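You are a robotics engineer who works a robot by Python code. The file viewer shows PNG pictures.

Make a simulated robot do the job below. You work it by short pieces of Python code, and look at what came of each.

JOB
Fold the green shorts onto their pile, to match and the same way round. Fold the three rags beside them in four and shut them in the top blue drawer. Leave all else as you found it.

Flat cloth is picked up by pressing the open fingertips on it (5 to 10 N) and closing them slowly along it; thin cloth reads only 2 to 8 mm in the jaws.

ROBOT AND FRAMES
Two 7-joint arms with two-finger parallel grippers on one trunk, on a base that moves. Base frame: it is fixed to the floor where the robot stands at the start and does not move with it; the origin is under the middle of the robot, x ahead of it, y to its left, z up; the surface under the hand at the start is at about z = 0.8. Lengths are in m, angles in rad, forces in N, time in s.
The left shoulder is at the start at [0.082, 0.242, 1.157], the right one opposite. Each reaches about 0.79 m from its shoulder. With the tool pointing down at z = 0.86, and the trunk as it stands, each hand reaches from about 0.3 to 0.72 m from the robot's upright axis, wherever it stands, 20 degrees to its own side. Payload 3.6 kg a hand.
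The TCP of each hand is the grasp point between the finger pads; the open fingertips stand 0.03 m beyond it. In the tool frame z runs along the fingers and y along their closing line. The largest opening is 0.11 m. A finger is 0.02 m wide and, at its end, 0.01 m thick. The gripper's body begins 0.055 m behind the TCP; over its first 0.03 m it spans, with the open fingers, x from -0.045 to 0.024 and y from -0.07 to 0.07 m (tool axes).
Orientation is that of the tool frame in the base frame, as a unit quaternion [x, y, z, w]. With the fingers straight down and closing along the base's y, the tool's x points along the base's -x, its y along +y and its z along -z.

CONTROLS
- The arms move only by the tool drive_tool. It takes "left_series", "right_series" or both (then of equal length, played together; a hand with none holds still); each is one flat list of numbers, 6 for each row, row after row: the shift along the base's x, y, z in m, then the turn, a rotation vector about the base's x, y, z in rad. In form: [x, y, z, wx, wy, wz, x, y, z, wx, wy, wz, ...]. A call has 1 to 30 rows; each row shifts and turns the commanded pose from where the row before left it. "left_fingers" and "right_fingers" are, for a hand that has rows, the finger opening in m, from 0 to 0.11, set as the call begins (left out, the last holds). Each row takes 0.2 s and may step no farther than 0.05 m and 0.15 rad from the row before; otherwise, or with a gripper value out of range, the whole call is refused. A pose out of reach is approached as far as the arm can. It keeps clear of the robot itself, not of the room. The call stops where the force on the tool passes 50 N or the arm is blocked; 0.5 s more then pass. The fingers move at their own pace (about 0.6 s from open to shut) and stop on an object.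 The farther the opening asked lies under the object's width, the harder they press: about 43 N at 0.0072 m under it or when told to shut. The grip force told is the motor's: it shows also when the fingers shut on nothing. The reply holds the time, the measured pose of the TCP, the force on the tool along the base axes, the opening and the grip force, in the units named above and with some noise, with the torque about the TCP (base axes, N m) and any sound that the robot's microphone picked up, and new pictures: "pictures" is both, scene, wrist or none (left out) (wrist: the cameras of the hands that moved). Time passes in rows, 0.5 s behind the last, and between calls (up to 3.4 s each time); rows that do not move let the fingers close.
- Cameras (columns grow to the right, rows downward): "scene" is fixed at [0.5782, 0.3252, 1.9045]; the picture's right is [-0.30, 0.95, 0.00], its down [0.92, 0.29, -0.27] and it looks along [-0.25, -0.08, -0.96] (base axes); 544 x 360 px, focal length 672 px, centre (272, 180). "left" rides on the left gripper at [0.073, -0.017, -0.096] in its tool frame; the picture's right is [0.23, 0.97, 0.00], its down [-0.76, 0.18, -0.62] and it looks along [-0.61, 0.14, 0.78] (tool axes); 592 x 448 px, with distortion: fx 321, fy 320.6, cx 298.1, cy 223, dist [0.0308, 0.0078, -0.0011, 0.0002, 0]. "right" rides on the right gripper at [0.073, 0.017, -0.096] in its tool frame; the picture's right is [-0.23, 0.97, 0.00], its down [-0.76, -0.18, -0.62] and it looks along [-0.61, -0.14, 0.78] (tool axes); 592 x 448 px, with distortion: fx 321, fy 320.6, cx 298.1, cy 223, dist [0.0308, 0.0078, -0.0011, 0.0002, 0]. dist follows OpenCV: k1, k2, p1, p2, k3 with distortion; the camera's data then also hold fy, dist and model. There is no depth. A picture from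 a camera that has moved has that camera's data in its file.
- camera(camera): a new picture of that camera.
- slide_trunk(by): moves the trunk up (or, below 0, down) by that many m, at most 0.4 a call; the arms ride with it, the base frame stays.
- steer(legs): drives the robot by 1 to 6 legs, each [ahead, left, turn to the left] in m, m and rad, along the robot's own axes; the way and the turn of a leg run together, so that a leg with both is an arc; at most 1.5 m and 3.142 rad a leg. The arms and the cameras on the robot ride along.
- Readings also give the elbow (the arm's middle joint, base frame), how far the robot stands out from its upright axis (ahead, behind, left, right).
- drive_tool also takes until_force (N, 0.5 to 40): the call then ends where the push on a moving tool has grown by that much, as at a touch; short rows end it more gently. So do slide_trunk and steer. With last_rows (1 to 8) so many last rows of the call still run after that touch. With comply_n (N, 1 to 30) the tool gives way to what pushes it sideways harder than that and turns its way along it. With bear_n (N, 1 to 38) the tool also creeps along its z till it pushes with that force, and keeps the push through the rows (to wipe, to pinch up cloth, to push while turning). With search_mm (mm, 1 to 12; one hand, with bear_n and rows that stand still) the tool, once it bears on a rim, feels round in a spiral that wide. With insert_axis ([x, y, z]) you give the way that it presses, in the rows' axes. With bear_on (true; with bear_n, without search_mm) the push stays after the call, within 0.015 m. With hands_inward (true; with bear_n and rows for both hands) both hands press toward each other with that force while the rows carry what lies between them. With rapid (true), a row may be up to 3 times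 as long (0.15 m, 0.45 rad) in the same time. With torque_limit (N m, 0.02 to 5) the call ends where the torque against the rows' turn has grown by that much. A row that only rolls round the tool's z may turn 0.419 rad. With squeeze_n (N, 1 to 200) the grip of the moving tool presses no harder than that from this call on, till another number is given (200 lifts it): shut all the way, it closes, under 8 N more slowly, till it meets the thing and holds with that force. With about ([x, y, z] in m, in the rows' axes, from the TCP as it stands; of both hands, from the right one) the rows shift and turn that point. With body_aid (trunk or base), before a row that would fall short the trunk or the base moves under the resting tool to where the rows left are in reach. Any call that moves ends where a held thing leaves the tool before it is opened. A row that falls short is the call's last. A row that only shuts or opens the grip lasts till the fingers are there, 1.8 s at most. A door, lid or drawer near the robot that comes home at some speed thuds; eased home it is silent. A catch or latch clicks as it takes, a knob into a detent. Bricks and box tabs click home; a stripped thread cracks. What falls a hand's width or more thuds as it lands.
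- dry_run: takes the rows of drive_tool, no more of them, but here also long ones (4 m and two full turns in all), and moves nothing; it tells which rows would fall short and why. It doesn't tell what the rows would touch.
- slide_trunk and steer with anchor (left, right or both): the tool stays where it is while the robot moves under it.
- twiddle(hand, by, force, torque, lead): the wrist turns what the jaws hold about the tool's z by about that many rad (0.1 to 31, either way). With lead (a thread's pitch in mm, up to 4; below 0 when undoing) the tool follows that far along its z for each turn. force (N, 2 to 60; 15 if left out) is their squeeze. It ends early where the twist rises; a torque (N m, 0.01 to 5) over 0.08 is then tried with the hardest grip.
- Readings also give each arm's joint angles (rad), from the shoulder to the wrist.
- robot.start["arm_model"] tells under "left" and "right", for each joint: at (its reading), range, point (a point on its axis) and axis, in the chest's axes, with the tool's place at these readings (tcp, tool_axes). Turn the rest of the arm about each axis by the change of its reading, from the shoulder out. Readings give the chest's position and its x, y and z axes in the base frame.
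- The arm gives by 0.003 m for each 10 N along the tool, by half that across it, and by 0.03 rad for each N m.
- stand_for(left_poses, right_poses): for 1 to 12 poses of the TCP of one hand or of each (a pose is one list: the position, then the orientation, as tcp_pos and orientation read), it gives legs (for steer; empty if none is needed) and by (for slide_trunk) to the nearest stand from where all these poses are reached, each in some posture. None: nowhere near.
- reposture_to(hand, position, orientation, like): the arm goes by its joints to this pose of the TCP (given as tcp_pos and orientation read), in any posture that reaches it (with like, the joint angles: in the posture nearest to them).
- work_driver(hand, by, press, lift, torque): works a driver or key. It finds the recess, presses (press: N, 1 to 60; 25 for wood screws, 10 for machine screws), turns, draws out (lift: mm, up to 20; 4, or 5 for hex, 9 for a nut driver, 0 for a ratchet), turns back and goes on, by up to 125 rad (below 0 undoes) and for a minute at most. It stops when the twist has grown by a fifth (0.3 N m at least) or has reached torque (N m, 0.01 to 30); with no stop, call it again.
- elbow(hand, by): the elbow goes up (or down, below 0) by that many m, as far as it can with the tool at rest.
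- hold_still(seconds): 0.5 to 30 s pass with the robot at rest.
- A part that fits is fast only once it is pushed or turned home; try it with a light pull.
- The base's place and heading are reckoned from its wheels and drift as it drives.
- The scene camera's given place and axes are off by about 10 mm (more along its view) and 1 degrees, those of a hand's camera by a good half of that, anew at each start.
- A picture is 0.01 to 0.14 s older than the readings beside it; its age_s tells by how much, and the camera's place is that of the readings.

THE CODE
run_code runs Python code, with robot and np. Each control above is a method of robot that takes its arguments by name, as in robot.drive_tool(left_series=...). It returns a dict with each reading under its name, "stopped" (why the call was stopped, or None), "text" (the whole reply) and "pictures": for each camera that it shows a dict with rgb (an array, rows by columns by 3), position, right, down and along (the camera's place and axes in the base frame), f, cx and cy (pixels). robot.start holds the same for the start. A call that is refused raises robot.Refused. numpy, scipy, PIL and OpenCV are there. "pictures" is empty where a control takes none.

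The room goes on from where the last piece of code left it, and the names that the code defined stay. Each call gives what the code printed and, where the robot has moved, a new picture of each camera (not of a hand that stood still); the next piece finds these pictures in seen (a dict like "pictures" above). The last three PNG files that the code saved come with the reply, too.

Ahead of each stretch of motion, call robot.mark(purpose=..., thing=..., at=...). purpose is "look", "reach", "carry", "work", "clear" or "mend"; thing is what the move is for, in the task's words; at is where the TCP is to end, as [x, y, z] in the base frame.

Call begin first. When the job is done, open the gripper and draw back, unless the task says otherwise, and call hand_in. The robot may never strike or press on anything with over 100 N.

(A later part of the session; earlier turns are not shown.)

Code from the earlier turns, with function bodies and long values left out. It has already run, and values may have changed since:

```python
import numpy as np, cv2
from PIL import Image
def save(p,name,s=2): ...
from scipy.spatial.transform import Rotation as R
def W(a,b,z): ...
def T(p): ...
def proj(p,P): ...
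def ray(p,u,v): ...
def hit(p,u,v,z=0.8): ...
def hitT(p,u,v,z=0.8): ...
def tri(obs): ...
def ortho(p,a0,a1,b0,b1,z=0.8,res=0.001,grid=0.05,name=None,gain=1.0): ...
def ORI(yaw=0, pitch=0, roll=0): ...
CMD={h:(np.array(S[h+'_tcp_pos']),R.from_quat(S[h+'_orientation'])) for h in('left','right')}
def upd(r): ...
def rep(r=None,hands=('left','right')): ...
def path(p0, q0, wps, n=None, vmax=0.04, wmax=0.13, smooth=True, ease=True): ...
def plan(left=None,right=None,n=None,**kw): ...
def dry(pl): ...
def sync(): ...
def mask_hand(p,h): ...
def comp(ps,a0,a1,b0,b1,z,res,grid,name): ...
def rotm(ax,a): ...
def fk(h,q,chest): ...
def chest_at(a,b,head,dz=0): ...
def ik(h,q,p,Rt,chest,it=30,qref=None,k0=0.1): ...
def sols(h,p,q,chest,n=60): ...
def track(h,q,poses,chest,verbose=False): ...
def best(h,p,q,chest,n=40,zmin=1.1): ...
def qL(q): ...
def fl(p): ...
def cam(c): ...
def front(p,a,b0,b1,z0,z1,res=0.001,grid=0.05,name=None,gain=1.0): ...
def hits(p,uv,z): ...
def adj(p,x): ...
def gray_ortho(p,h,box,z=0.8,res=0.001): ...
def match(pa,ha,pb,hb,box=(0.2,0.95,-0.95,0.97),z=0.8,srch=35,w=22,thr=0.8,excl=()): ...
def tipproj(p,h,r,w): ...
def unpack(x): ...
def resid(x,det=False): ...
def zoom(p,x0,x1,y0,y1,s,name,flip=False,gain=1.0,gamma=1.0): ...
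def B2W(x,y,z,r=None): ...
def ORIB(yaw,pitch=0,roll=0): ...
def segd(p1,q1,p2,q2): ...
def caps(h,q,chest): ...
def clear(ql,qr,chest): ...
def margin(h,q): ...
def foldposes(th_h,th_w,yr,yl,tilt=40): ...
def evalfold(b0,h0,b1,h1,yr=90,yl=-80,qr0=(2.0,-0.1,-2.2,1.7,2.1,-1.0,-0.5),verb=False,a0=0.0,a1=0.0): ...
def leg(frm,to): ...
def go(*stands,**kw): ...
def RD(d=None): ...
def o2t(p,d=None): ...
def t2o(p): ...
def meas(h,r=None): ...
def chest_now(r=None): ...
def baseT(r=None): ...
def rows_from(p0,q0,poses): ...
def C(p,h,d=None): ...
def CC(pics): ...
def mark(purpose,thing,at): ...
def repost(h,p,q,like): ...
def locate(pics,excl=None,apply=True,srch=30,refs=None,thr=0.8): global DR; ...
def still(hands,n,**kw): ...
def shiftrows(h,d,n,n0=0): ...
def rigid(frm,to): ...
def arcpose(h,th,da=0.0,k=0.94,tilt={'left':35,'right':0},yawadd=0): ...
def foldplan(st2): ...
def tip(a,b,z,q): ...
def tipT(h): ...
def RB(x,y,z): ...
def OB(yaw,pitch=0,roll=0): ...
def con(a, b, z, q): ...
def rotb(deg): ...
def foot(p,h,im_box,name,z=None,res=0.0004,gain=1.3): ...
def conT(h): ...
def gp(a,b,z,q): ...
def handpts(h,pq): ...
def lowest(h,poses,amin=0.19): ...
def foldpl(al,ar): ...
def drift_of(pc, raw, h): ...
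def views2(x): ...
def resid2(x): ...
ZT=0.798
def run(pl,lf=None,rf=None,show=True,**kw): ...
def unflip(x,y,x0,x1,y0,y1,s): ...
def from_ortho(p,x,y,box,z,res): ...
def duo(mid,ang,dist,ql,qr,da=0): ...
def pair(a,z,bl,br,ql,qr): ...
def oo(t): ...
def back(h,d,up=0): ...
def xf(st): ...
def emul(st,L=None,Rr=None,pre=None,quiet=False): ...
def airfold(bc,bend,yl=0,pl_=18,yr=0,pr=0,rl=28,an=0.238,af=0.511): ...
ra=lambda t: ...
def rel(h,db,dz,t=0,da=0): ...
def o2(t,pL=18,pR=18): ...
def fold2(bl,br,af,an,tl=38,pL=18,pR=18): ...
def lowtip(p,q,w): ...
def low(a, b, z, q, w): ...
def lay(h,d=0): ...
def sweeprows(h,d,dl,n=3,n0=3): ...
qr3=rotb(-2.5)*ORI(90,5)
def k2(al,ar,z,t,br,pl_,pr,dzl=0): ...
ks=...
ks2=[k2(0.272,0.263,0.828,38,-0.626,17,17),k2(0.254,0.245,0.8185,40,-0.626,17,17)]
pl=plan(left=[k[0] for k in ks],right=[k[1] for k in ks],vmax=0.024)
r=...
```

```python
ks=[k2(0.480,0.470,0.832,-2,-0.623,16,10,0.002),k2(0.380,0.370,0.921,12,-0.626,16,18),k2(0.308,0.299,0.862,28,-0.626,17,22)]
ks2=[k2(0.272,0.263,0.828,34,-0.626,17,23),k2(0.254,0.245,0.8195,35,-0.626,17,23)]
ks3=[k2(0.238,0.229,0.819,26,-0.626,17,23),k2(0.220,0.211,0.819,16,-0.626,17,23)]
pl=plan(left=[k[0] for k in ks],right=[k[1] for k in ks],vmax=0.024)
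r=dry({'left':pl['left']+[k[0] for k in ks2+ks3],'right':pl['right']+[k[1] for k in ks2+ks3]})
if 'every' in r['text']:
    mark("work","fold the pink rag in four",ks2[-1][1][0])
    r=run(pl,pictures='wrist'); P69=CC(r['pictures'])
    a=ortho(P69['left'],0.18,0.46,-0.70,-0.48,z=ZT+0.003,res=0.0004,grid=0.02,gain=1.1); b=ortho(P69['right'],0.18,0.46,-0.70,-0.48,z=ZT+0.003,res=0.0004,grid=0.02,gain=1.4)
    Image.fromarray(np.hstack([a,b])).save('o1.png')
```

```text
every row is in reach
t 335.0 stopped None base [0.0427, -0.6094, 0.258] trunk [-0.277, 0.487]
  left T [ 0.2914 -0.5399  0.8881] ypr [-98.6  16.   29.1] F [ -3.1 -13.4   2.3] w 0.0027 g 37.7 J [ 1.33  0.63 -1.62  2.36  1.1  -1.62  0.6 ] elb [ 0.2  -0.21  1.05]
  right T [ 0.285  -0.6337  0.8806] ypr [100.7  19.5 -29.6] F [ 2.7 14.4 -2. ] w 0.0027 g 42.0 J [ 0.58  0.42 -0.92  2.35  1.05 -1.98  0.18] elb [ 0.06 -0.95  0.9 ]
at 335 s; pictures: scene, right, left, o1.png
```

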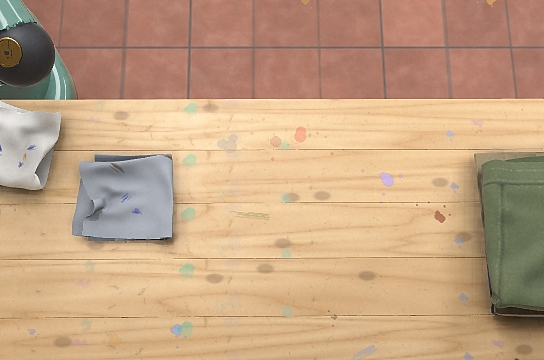

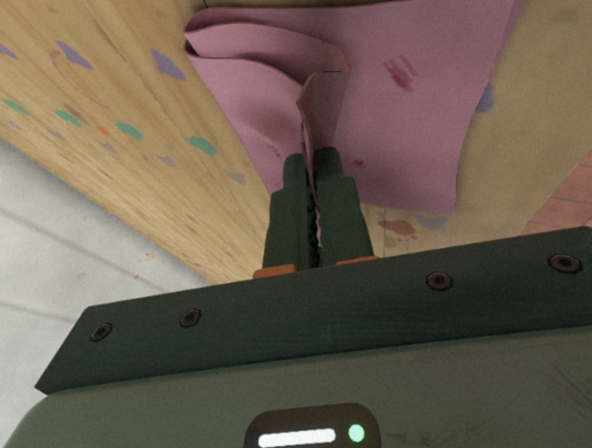

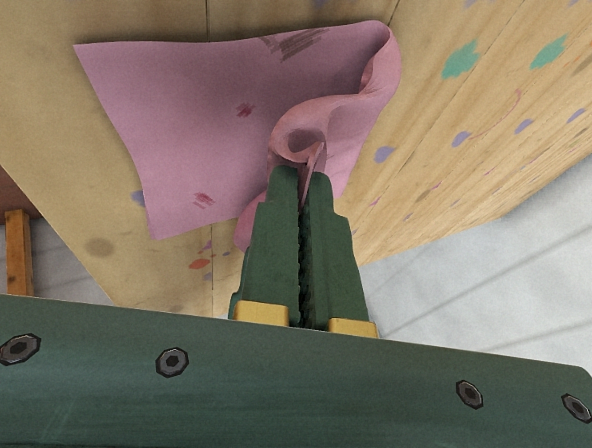

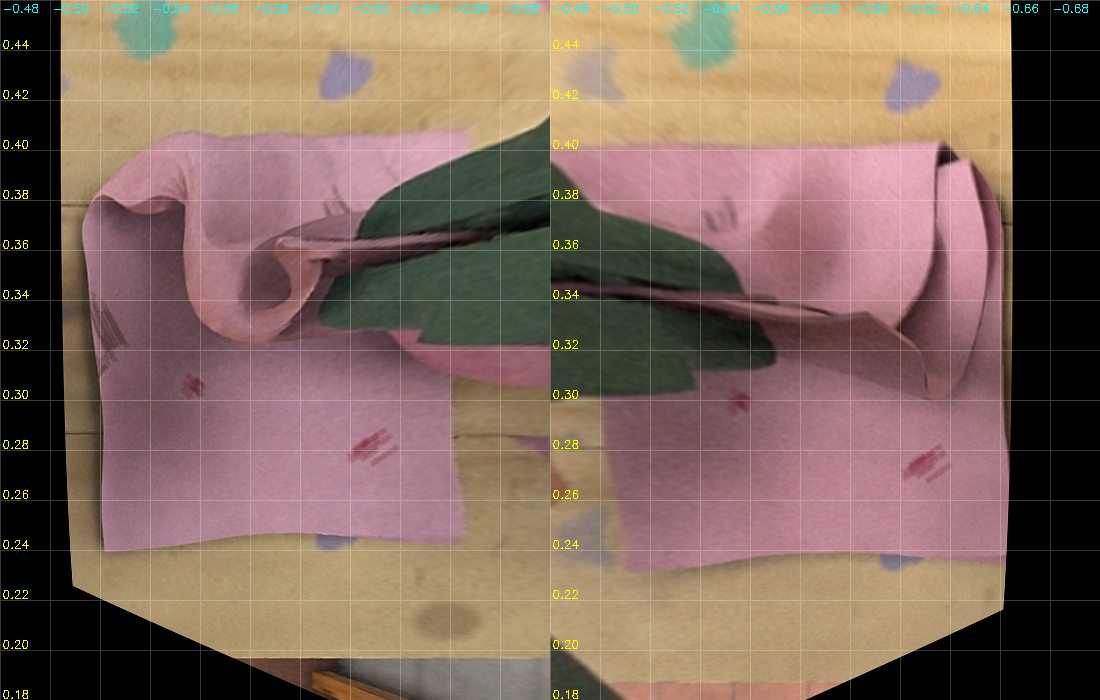

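```python
def k3(al,ar,z,t,bl=-0.540,br=-0.611): return tip(al,bl,z,rotb(t)*ORI(-90,17)),tip(ar,br,z-0.001,rotb(t)*ORI(90,21))
ks2=[k3(0.296,0.292,0.853,31,-0.546,-0.618),k3(0.276,0.274,0.830,37),k3(0.264,0.262,0.820,40)]
ks3=[k3(0.250,0.248,0.820,30),k3(0.228,0.226,0.820,18)]
pl=plan(left=[k[0] for k in ks2],right=[k[1] for k in ks2],vmax=0.018)
r=dry({'left':pl['left']+[k[0] for k in ks3],'right':pl['right']+[k[1] for k in ks3]})
print(lowtip(*ks2[-1][0],0.003),lowtip(*ks2[-1][1],0.003))
if 'every' in r['text']:
    r=run(pl,pictures='wrist'); P70=CC(r['pictures'])
    a=ortho(P70['left'],0.18,0.46,-0.70,-0.48,z=ZT+0.003,res=0.0004,grid=0.02,gain=1.1); b=ortho(P70['right'],0.18,0.46,-0.70,-0.48,z=ZT+0.003,res=0.0004,grid=0.02,gain=1.4)
    Image.fromarray(np.hstack([a,b])).save('o1.png')
```

```text
every row is in reach
0.8103682452913239 0.8088626847251935
t 337.5 stopped None base [0.0427, -0.6095, 0.258] trunk [-0.277, 0.487]
  left T [ 0.2447 -0.5309  0.8418] ypr [-101.4   13.5   41.3] F [ 0.6 -1.2  1. ] w 0.0027 g 37.6 J [ 1.1   0.63 -1.8   2.44  0.58 -1.77  0.74] elb [ 0.17 -0.2   0.99]
  right T [ 0.2424 -0.6215  0.8374] ypr [103.4  15.7 -41.5] F [0.2 1.6 0.2] w 0.0027 g 42.2 J [ 0.42  0.48 -1.17  2.38  0.43 -1.74  0.13] elb [ 0.01 -0.96  0.88]
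at 338 s; pictures: scene, right, left, o1.png
```

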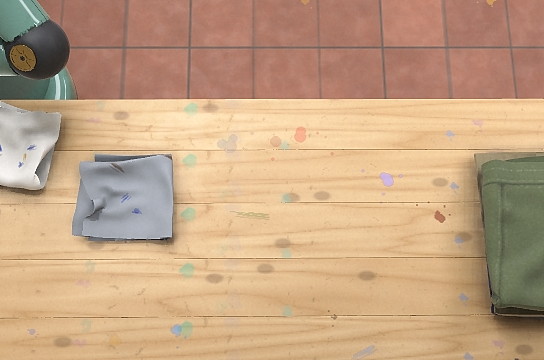

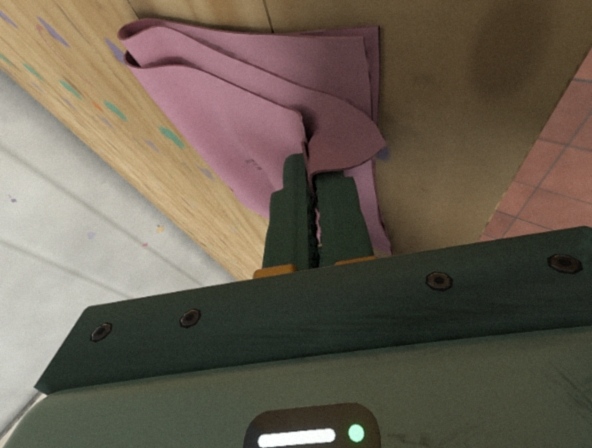

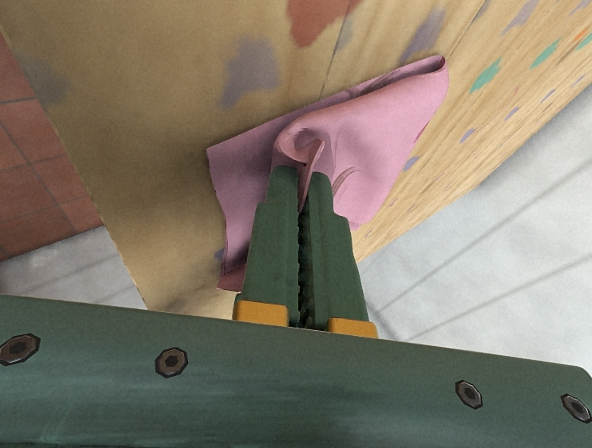

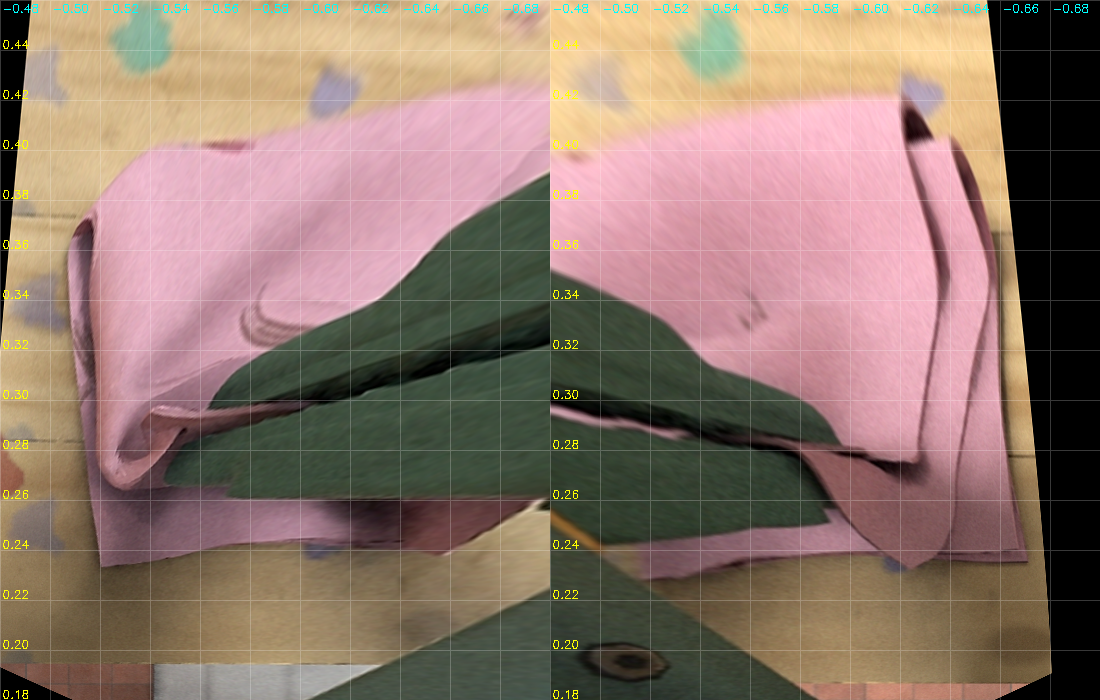

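```python
def k4(al,ar,z,t): return low(al,-0.540,z,rotb(t)*ORI(-90,17),0.011),low(ar,-0.612,z,rotb(t)*ORI(90,21),0.011)
ks=[k4(0.250,0.248,0.8105,31),k4(0.226,0.224,0.812,18),k4(0.226,0.224,0.85,14)]
p1=plan(left=[k[0] for k in ks],right=[k[1] for k in ks],vmax=0.02)
keep=dict(CMD); CMD.update({h:p1[h][-1] for h in p1})
p2=plan(left=[(RB(0.36,0.12,0.95),OB(-70,12)),(RB(0.42,0.19,0.99),OB(-35,15))],right=[(RB(0.335,-0.06,0.95),OB(60,14)),(RB(0.34,-0.07,1.0),OB(15,10))],vmax=0.04,wmax=0.14)
CMD.update(keep); pl={h:[CMD[h]]+p1[h]+p2[h] for h in p1}
print(len(pl['left'])); r=dry(pl)
if 'every' in r['text']:
    mark("clear","the folded pink rag",pl['right'][-1][0])
    r=run(pl,lf=0.011,rf=0.011,pictures='wrist'); P71=CC(r['pictures'])
    ortho(P71['right'],0.18,0.46,-0.72,-0.44,z=ZT+0.005,res=0.0004,grid=0.02,gain=1.4,name='o1.png')
```

```text
20
every row is in reach
t 342.6 stopped None base [0.0427, -0.6095, 0.258] trunk [-0.277, 0.487]
  left T [ 0.3177 -0.4028  0.9895] ypr [-35.   14.9   0.4] F [-0.4  0.   0. ] w 0.0106 g 0.0 J [ 1.7   0.99 -1.48  2.3   1.96 -1.73  1.23] elb [ 0.16 -0.12  1.16]
  right T [ 0.2395 -0.6654  1.    ] ypr [15.6 10.1  0. ] F [-0.8  0.2  0.1] w 0.0106 g 0.0 J [ 1.6   0.47 -1.33  2.38  2.23 -2.24  2.4 ] elb [ 0.22 -0.97  1.13]
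at 343 s; pictures: scene, right, left, o1.png
```

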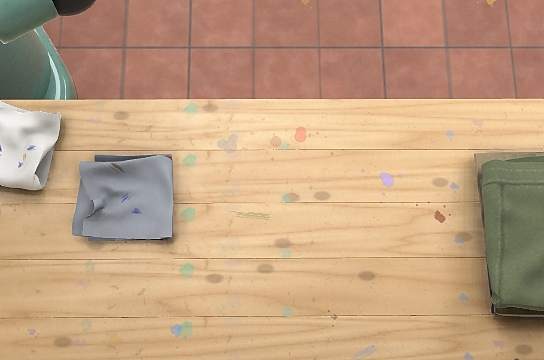

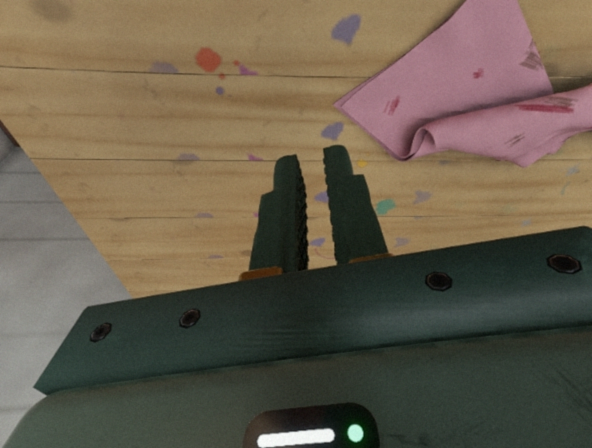

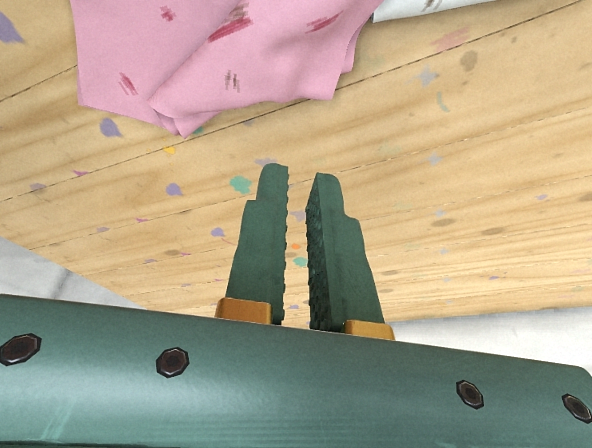

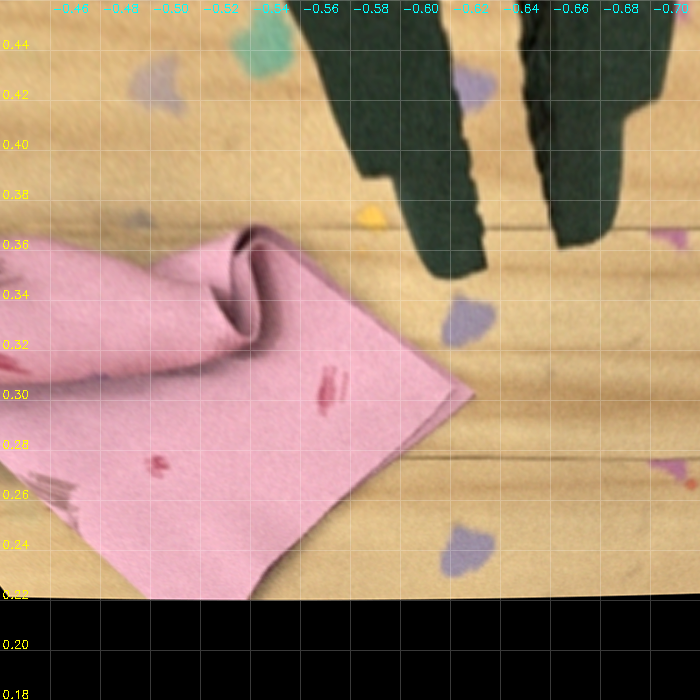

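```python
a=ortho(P71['left'],0.18,0.44,-0.66,-0.26,z=ZT+0.005,res=0.0004,grid=0.02,gain=1.05); b=ortho(P71['right'],0.18,0.44,-0.66,-0.26,z=ZT+0.005,res=0.0004,grid=0.02,gain=1.4)
Image.fromarray(a).save('o1.png'); Image.fromarray(b).save('o2.png'); zoom(P71['left'],40,460,0,160,3,'o3.png')
print(T(P71['left']['position']),T(P71['right']['position']))
```

```text
[ 0.23272689 -0.36332543  1.05506223] [ 0.14838198 -0.6795274   1.08818495]
at 343 s; pictures: o1.png, o2.png, o3.png
```

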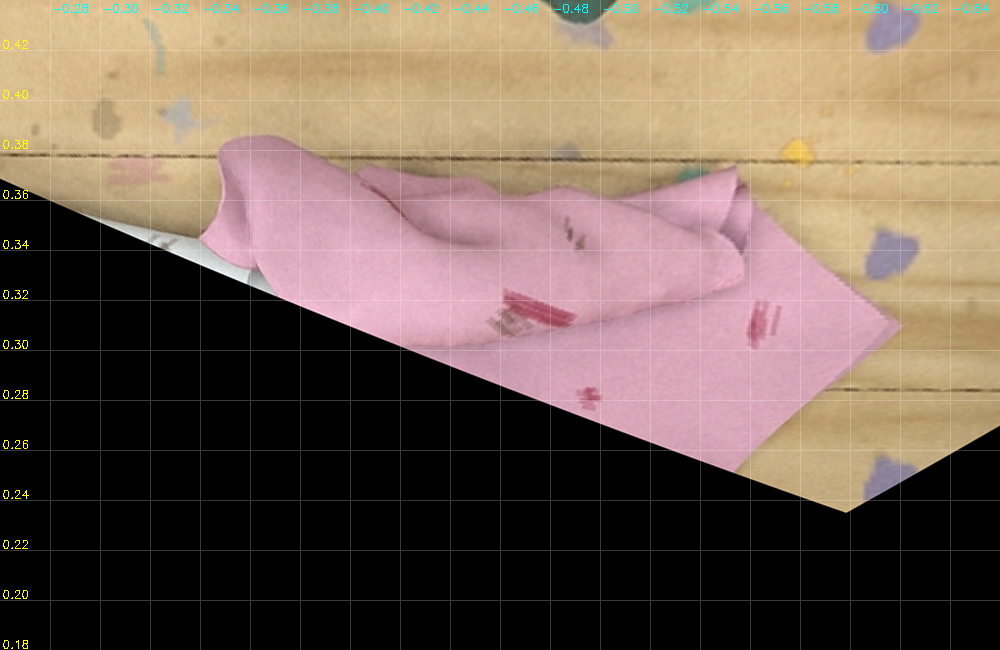

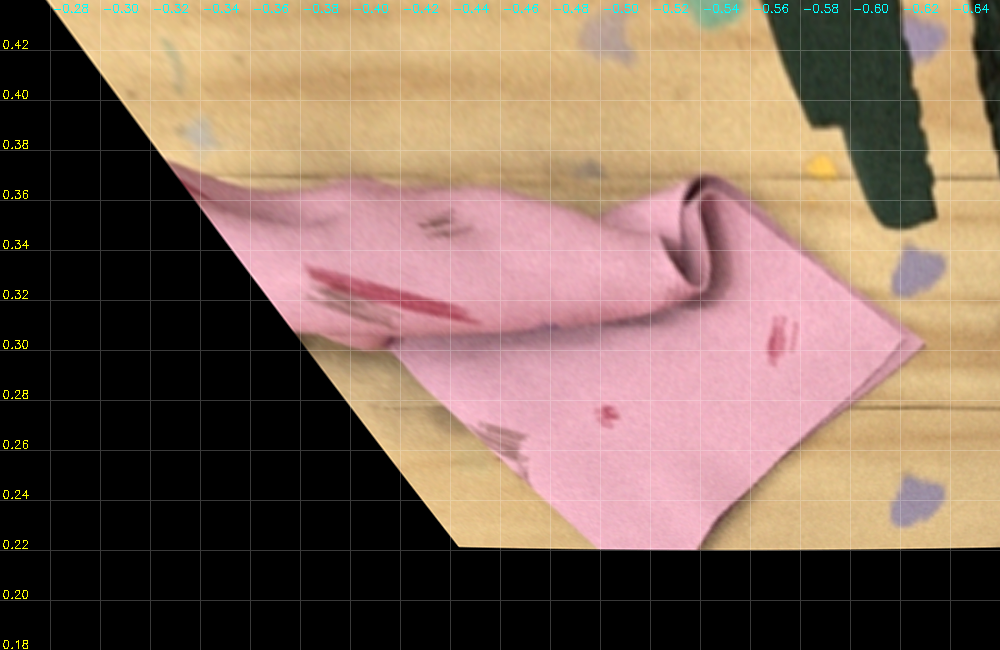

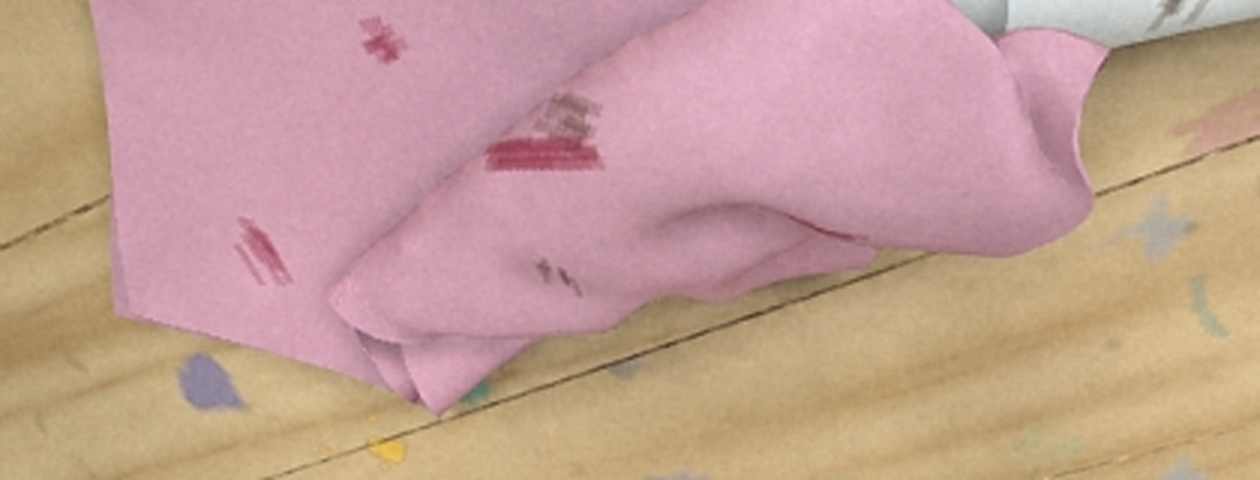

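```python
YA=44
def oA(t,pL,pR,ya=None):
    ya=YA if ya is None else ya; Rz=R.from_euler('z',np.radians(ya))
    return Rz*rotb(t)*ORI(-90,pL),Rz*rotb(t)*ORI(90,pR)
ql4,qr4=oA(3,5,5)
print(T(ql4.apply([0,0,1])).round(3),T(qr4.apply([0,0,1])).round(3))
pl=plan(left=[tip(0.27,-0.49,0.93,oA(3,10,5)[0]),tip(0.236,-0.527,0.86,ql4)],right=[tip(0.28,-0.66,0.94,ORI(80,8)),tip(0.292,-0.607,0.86,qr4)],wmax=0.145)
ext={'left':[tip(0.236,-0.527,0.795,ql4),tip(0.236,-0.527,0.825,oA(3,16,5)[0]),tip(0.30,-0.50,1.0,oA(0,16,16,30)[0]),tip(0.44,-0.54,1.10,oA(0,16,16,0)[0])],
     'right':[tip(0.292,-0.595,0.795,qr4),tip(0.292,-0.595,0.825,oA(3,16,8)[1]),tip(0.342,-0.574,1.0,oA(0,16,16,30)[1]),tip(0.44,-0.625,1.10,oA(0,16,16,0)[1])]}
print(len(pl['left'])); r=dry({h:pl[h]+ext[h] for h in pl})
if 'every' in r['text']:
    mark("mend","the flat end of the pink rag",W(0.292,-0.60,0.83))
    r=run(pl,lf=0.036,rf=0.044,pictures='both'); P72=CC(r['pictures'])
    _=foot(P72['left'],'left',(0.17,0.34,-0.66,-0.46),'o1.png',z=ZT+0.003,gain=1.1,res=0.00025); _=foot(P72['right'],'right',(0.17,0.34,-0.66,-0.46),'o2.png',z=ZT+0.003,res=0.00025,gain=1.4)
```

```text
[ 0.098 -0.026 -0.995] [-0.023  0.099 -0.995]
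16
every row is in reach
t 346.6 stopped None base [0.0427, -0.6095, 0.258] trunk [-0.277, 0.487]
  left T [ 0.2332 -0.5272  0.8895] ypr [-46.2   4.8   3.2] F [-0.1  0.   0.3] w 0.0357 g 0.2 J [ 1.58  0.46 -1.74  2.29  1.77 -1.8   1.61] elb [ 0.24 -0.26  1.11]
  right T [ 0.2926 -0.6098  0.8896] ypr [134.3   5.1  -3.2] F [-0.   0.3  0.2] w 0.0437 g 0.2 J [ 1.05  0.26 -1.1   1.95  1.98 -2.44  0.02] elb [ 0.17 -0.9   0.97]
at 347 s; pictures: scene, right, left, o1.png, o2.png
```

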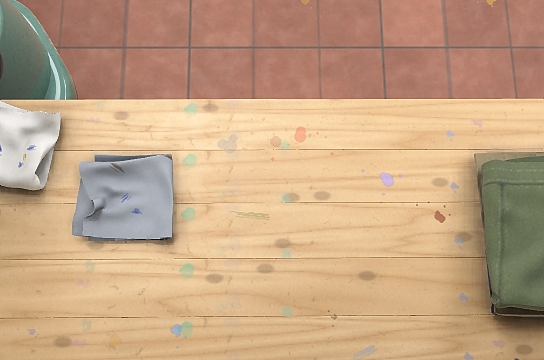

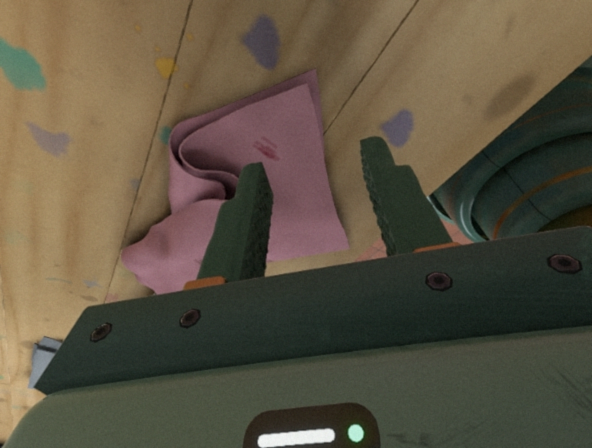

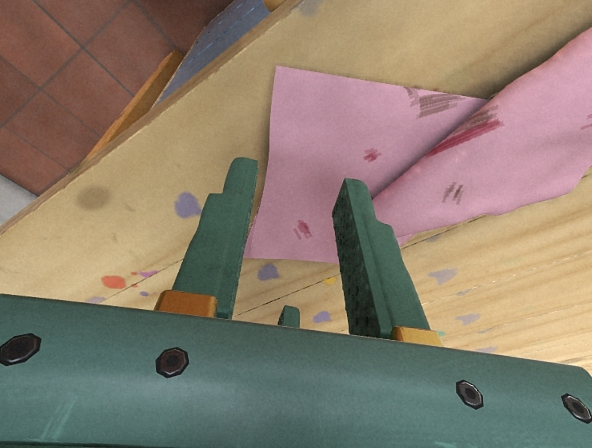

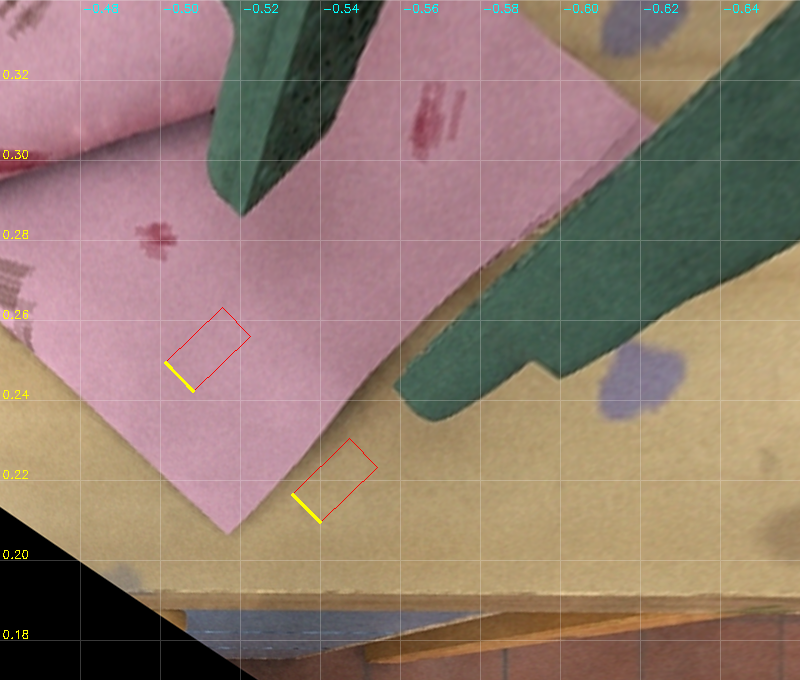

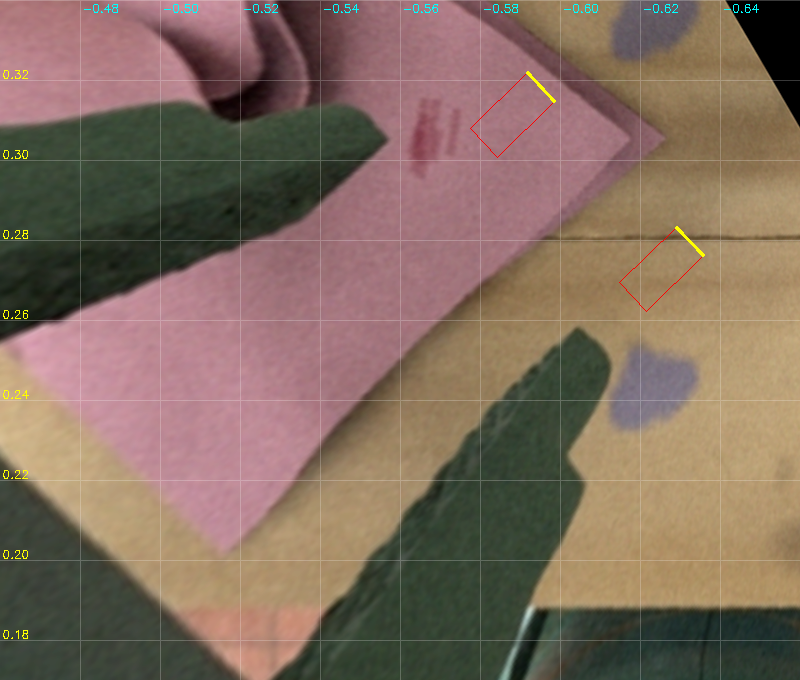

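```python
ql4=oA(2.5,3,5,48)[0]
pl=plan(left=[tip(0.2305,-0.519,0.83,ql4),tip(0.230,-0.518,0.805,ql4)],n=4)
r=dry({'left':pl['left']+[tip(0.230,-0.518,0.792,ql4)]})
if 'every' in r['text']:
    run(pl,show=False)
    r=still(('left',),4,bear_n=6,insert_axis=[0,0,-1],pictures='wrist'); print(tipT('left'),'out of reach' in r['text'])
    _=foot(C(r['pictures']['left'],'left'),'left',(0.18,0.28,-0.58,-0.47),'o1.png',z=ZT+0.003,gain=1.1,res=0.0002)
    u=np.array([np.cos(np.radians(48)),np.sin(np.radians(48))])
    mark("mend","pinch the pink rag's flat end",CMD['left'][0])
    r=run({'left':sweeprows('left',W(*(0.008*u),0),[0,0,0],4,2)},lf=0.0,bear_n=6,insert_axis=[0,0,-1],squeeze_n=35,pictures='wrist'); print(tipT('left'))
    zoom(r['pictures']['left'],170,410,80,280,4,'o2.png',gain=1.1)
```

```text
every row is in reach
t 348.9 stopped None base [0.0427, -0.6095, 0.258] trunk [-0.277, 0.487]
  left T [ 0.2277 -0.5179  0.8299] ypr [-42.1   3.    2.2] F [0.4 0.2 7.5] w 0.0357 g 0.7 J [ 1.44  0.48 -1.81  2.22  1.6  -1.75  1.61] elb [ 0.23 -0.25  1.07]
[ 0.22959117 -0.51815889  0.79996258] False
t 350.3 stopped None base [0.0426, -0.6095, 0.258] trunk [-0.277, 0.487]
  left T [ 0.2326 -0.5121  0.8306] ypr [-41.9   3.1   2.7] F [-1.5 -1.   7. ] w 0.0047 g 37.9 J [ 1.45  0.5  -1.81  2.22  1.6  -1.74  1.59] elb [ 0.23 -0.24  1.07]
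[ 0.23471849 -0.51213371  0.80067678]
at 350 s; pictures: scene, left, o1.png, o2.png
```

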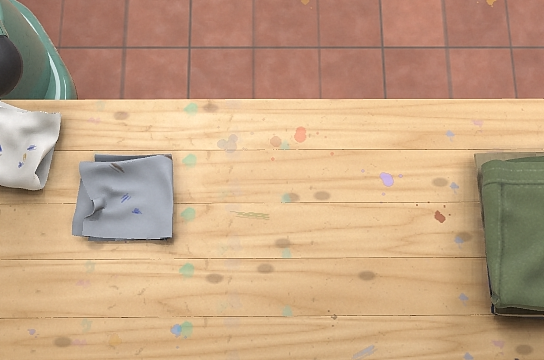

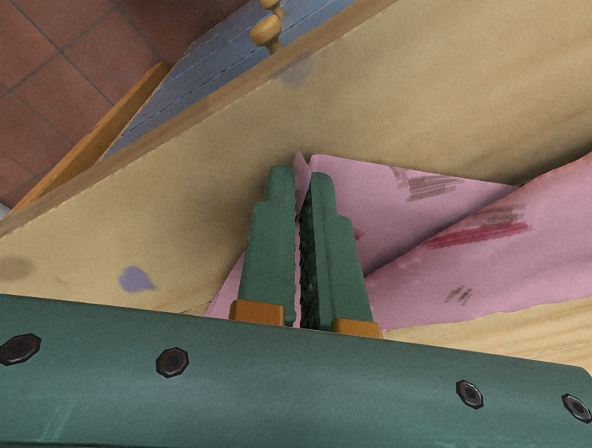

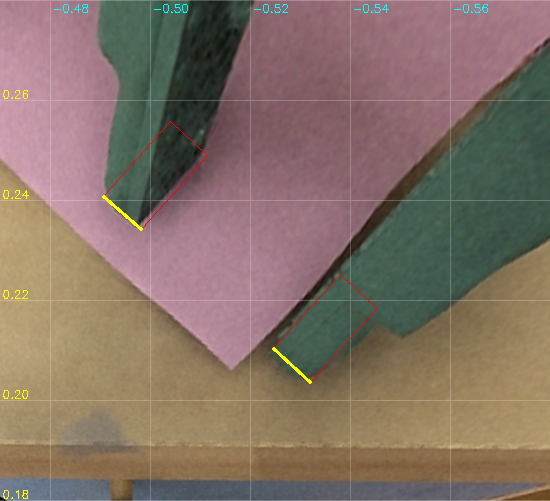

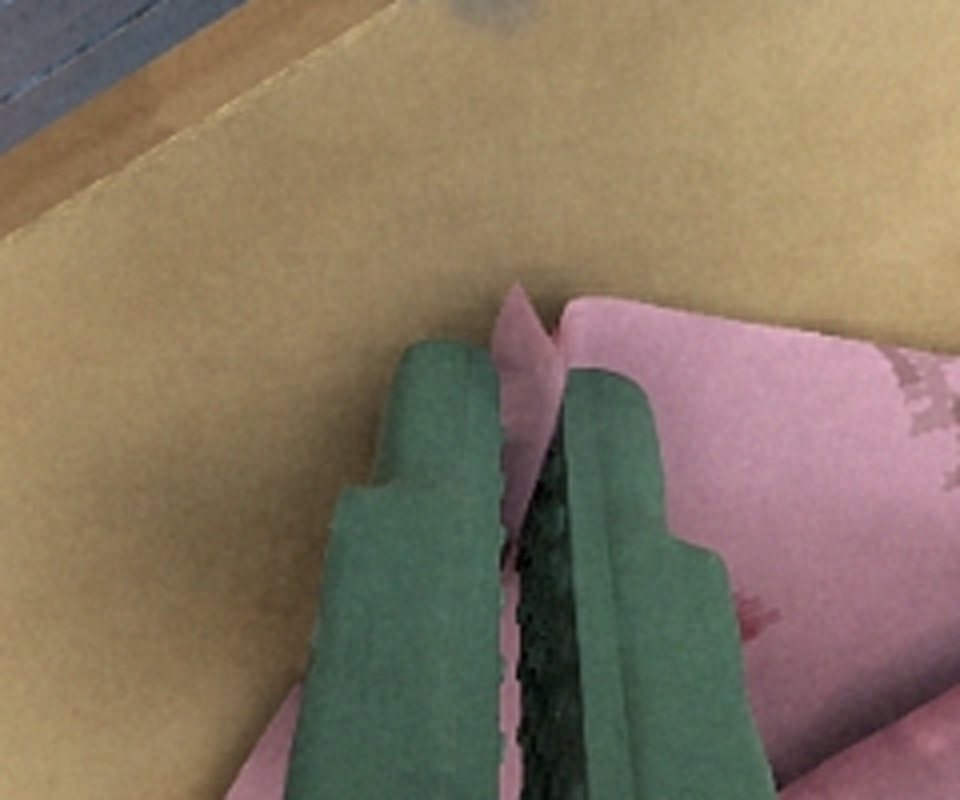

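```python
GL=tipT('left'); qr4=oA(2.5,5,5,44)[1]
pl=plan(left=[tip(GL[0],GL[1],0.831,oA(2.5,14,5,46)[0])],right=[tip(0.293,-0.583,0.832,qr4)],n=4)
r=dry({'left':pl['left']+[pl['left'][-1]],'right':pl['right']+[tip(0.29,-0.578,0.793,qr4)]})
if 'every' in r['text']:
    r=run(pl,pictures='wrist'); P73=CC(r['pictures'])
    zoom(r['pictures']['right'],150,450,20,280,3.5,'o1.png',gain=1.6); _=foot(P73['right'],'right',(0.22,0.35,-0.65,-0.52),'o2.png',z=ZT+0.004,res=0.0002,gain=1.5)
```

```text
every row is in reach
t 351.8 stopped None base [0.0427, -0.6095, 0.258] trunk [-0.277, 0.487]
  left T [ 0.2293 -0.5071  0.8589] ypr [-44.8  13.6   1.9] F [ 0.1 -0.1 -0.1] w 0.0047 g 37.3 J [ 1.44  0.61 -1.76  2.39  1.42 -1.7   1.57] elb [ 0.22 -0.21  1.07]
  right T [ 0.2944 -0.5852  0.8618] ypr [134.    5.   -2.3] F [-0.5  0.8  0. ] w 0.0437 g 0.1 J [ 0.98  0.17 -1.11  1.84  1.85 -2.42 -0.05] elb [ 0.17 -0.88  0.96]
at 352 s; pictures: scene, right, left, o1.png, o2.png
```

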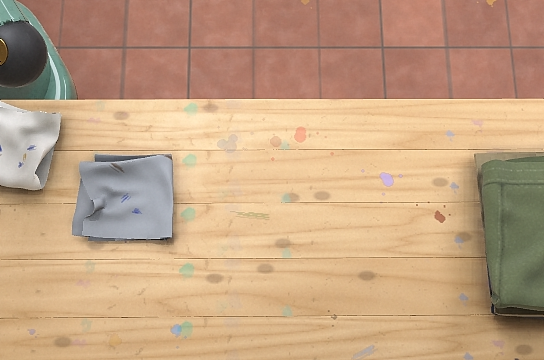

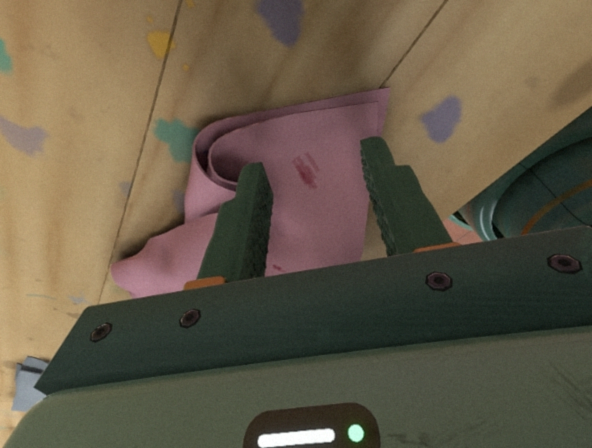

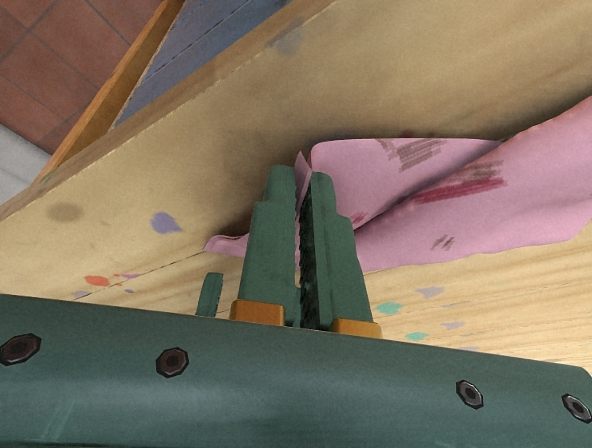

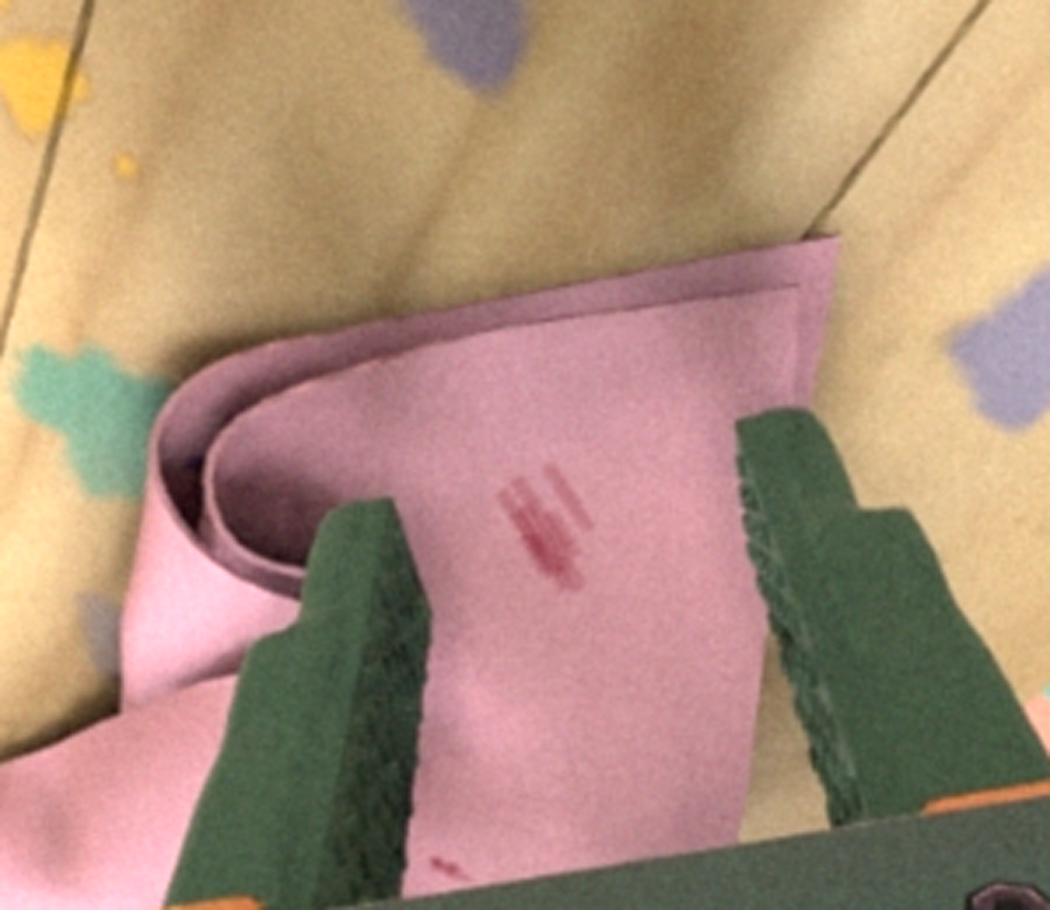

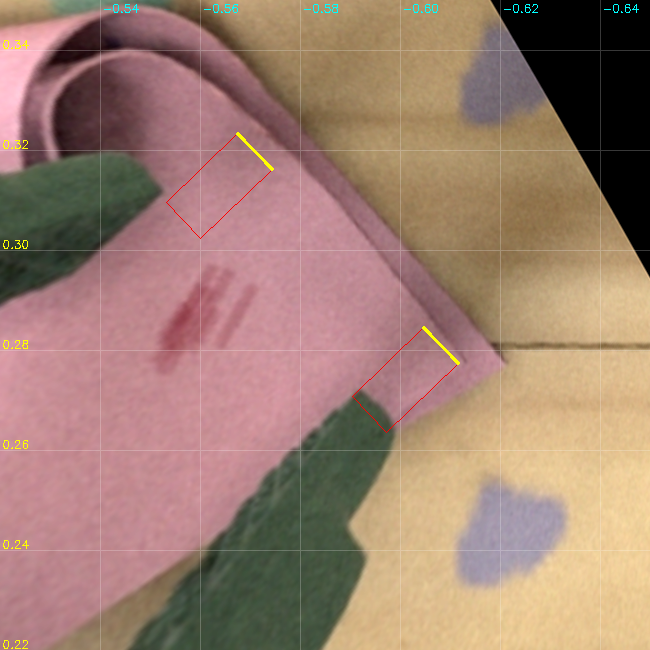

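```python
qr4=oA(2.5,5,5,34)[1]
pl=plan(right=[tip(0.275,-0.5835,0.822,qr4),tip(0.2745,-0.583,0.804,qr4)],n=4)
r=dry({'right':pl['right']+[tip(0.2745,-0.583,0.793,qr4),tip(0.281,-0.578,0.80,qr4)]})
if 'every' in r['text']:
    run(pl,show=False)
    r=still(('right',),4,bear_n=6,insert_axis=[0,0,-1],pictures='wrist'); print(tipT('right'),'out of reach' in r['text'])
    zoom(r['pictures']['right'],180,480,40,280,3.5,'o1.png',gain=1.6)
```

```text
every row is in reach
t 354.0 stopped None base [0.0427, -0.6095, 0.258] trunk [-0.277, 0.487]
  right T [ 0.2745 -0.5865  0.8317] ypr [124.5   4.7  -2.8] F [0.7 0.5 6.3] w 0.0435 g 0.0 J [ 0.88  0.19 -1.13  1.89  1.7  -2.37  0.08] elb [ 0.14 -0.88  0.93]
[ 0.27432893 -0.58365717  0.80183609] False
at 354 s; pictures: scene, right, o1.png
```

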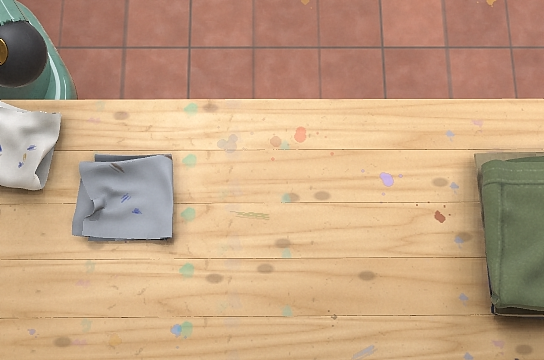

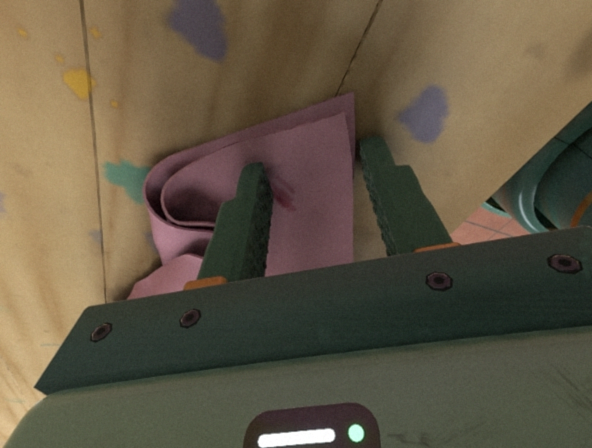

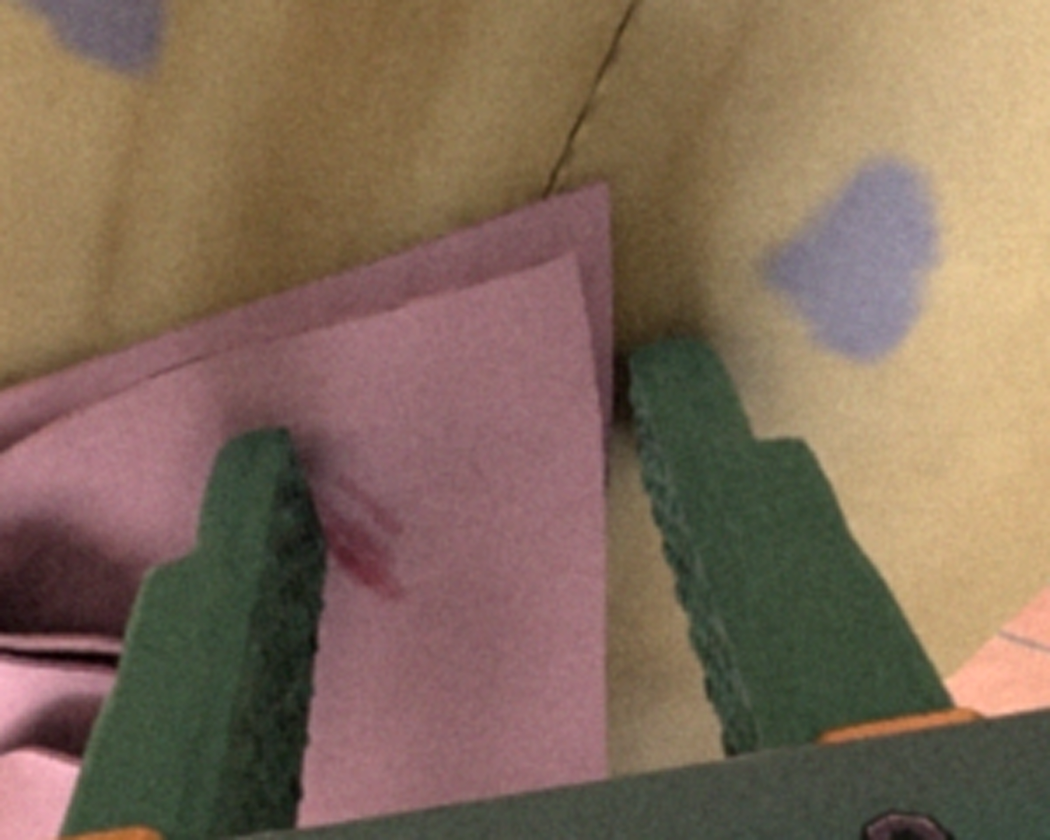

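```python
u=np.array([np.cos(np.radians(34)),np.sin(np.radians(34))]); Rz=R.from_euler('z',np.radians(34))
r=run({'right':sweeprows('right',W(*(0.007*u),0),Rz.apply(rotb(1.0).as_rotvec()),4,2)},rf=0.0,bear_n=6.5,insert_axis=[0,0,-1],squeeze_n=35,pictures='wrist'); print(tipT('right'))
zoom(r['pictures']['right'],180,480,40,280,3.5,'o1.png',gain=1.6)
```

```text
t 355.4 stopped None base [0.0427, -0.6095, 0.258] trunk [-0.277, 0.487]
  right T [ 0.2793 -0.5828  0.8323] ypr [124.3   5.1  -3.8] F [-1.9  0.1  6. ] w 0.008 g 23.2 J [ 0.88  0.18 -1.12  1.88  1.66 -2.35  0.05] elb [ 0.14 -0.88  0.93]
[ 0.27945444 -0.57943591  0.80248639]
at 356 s; pictures: scene, right, o1.png
```

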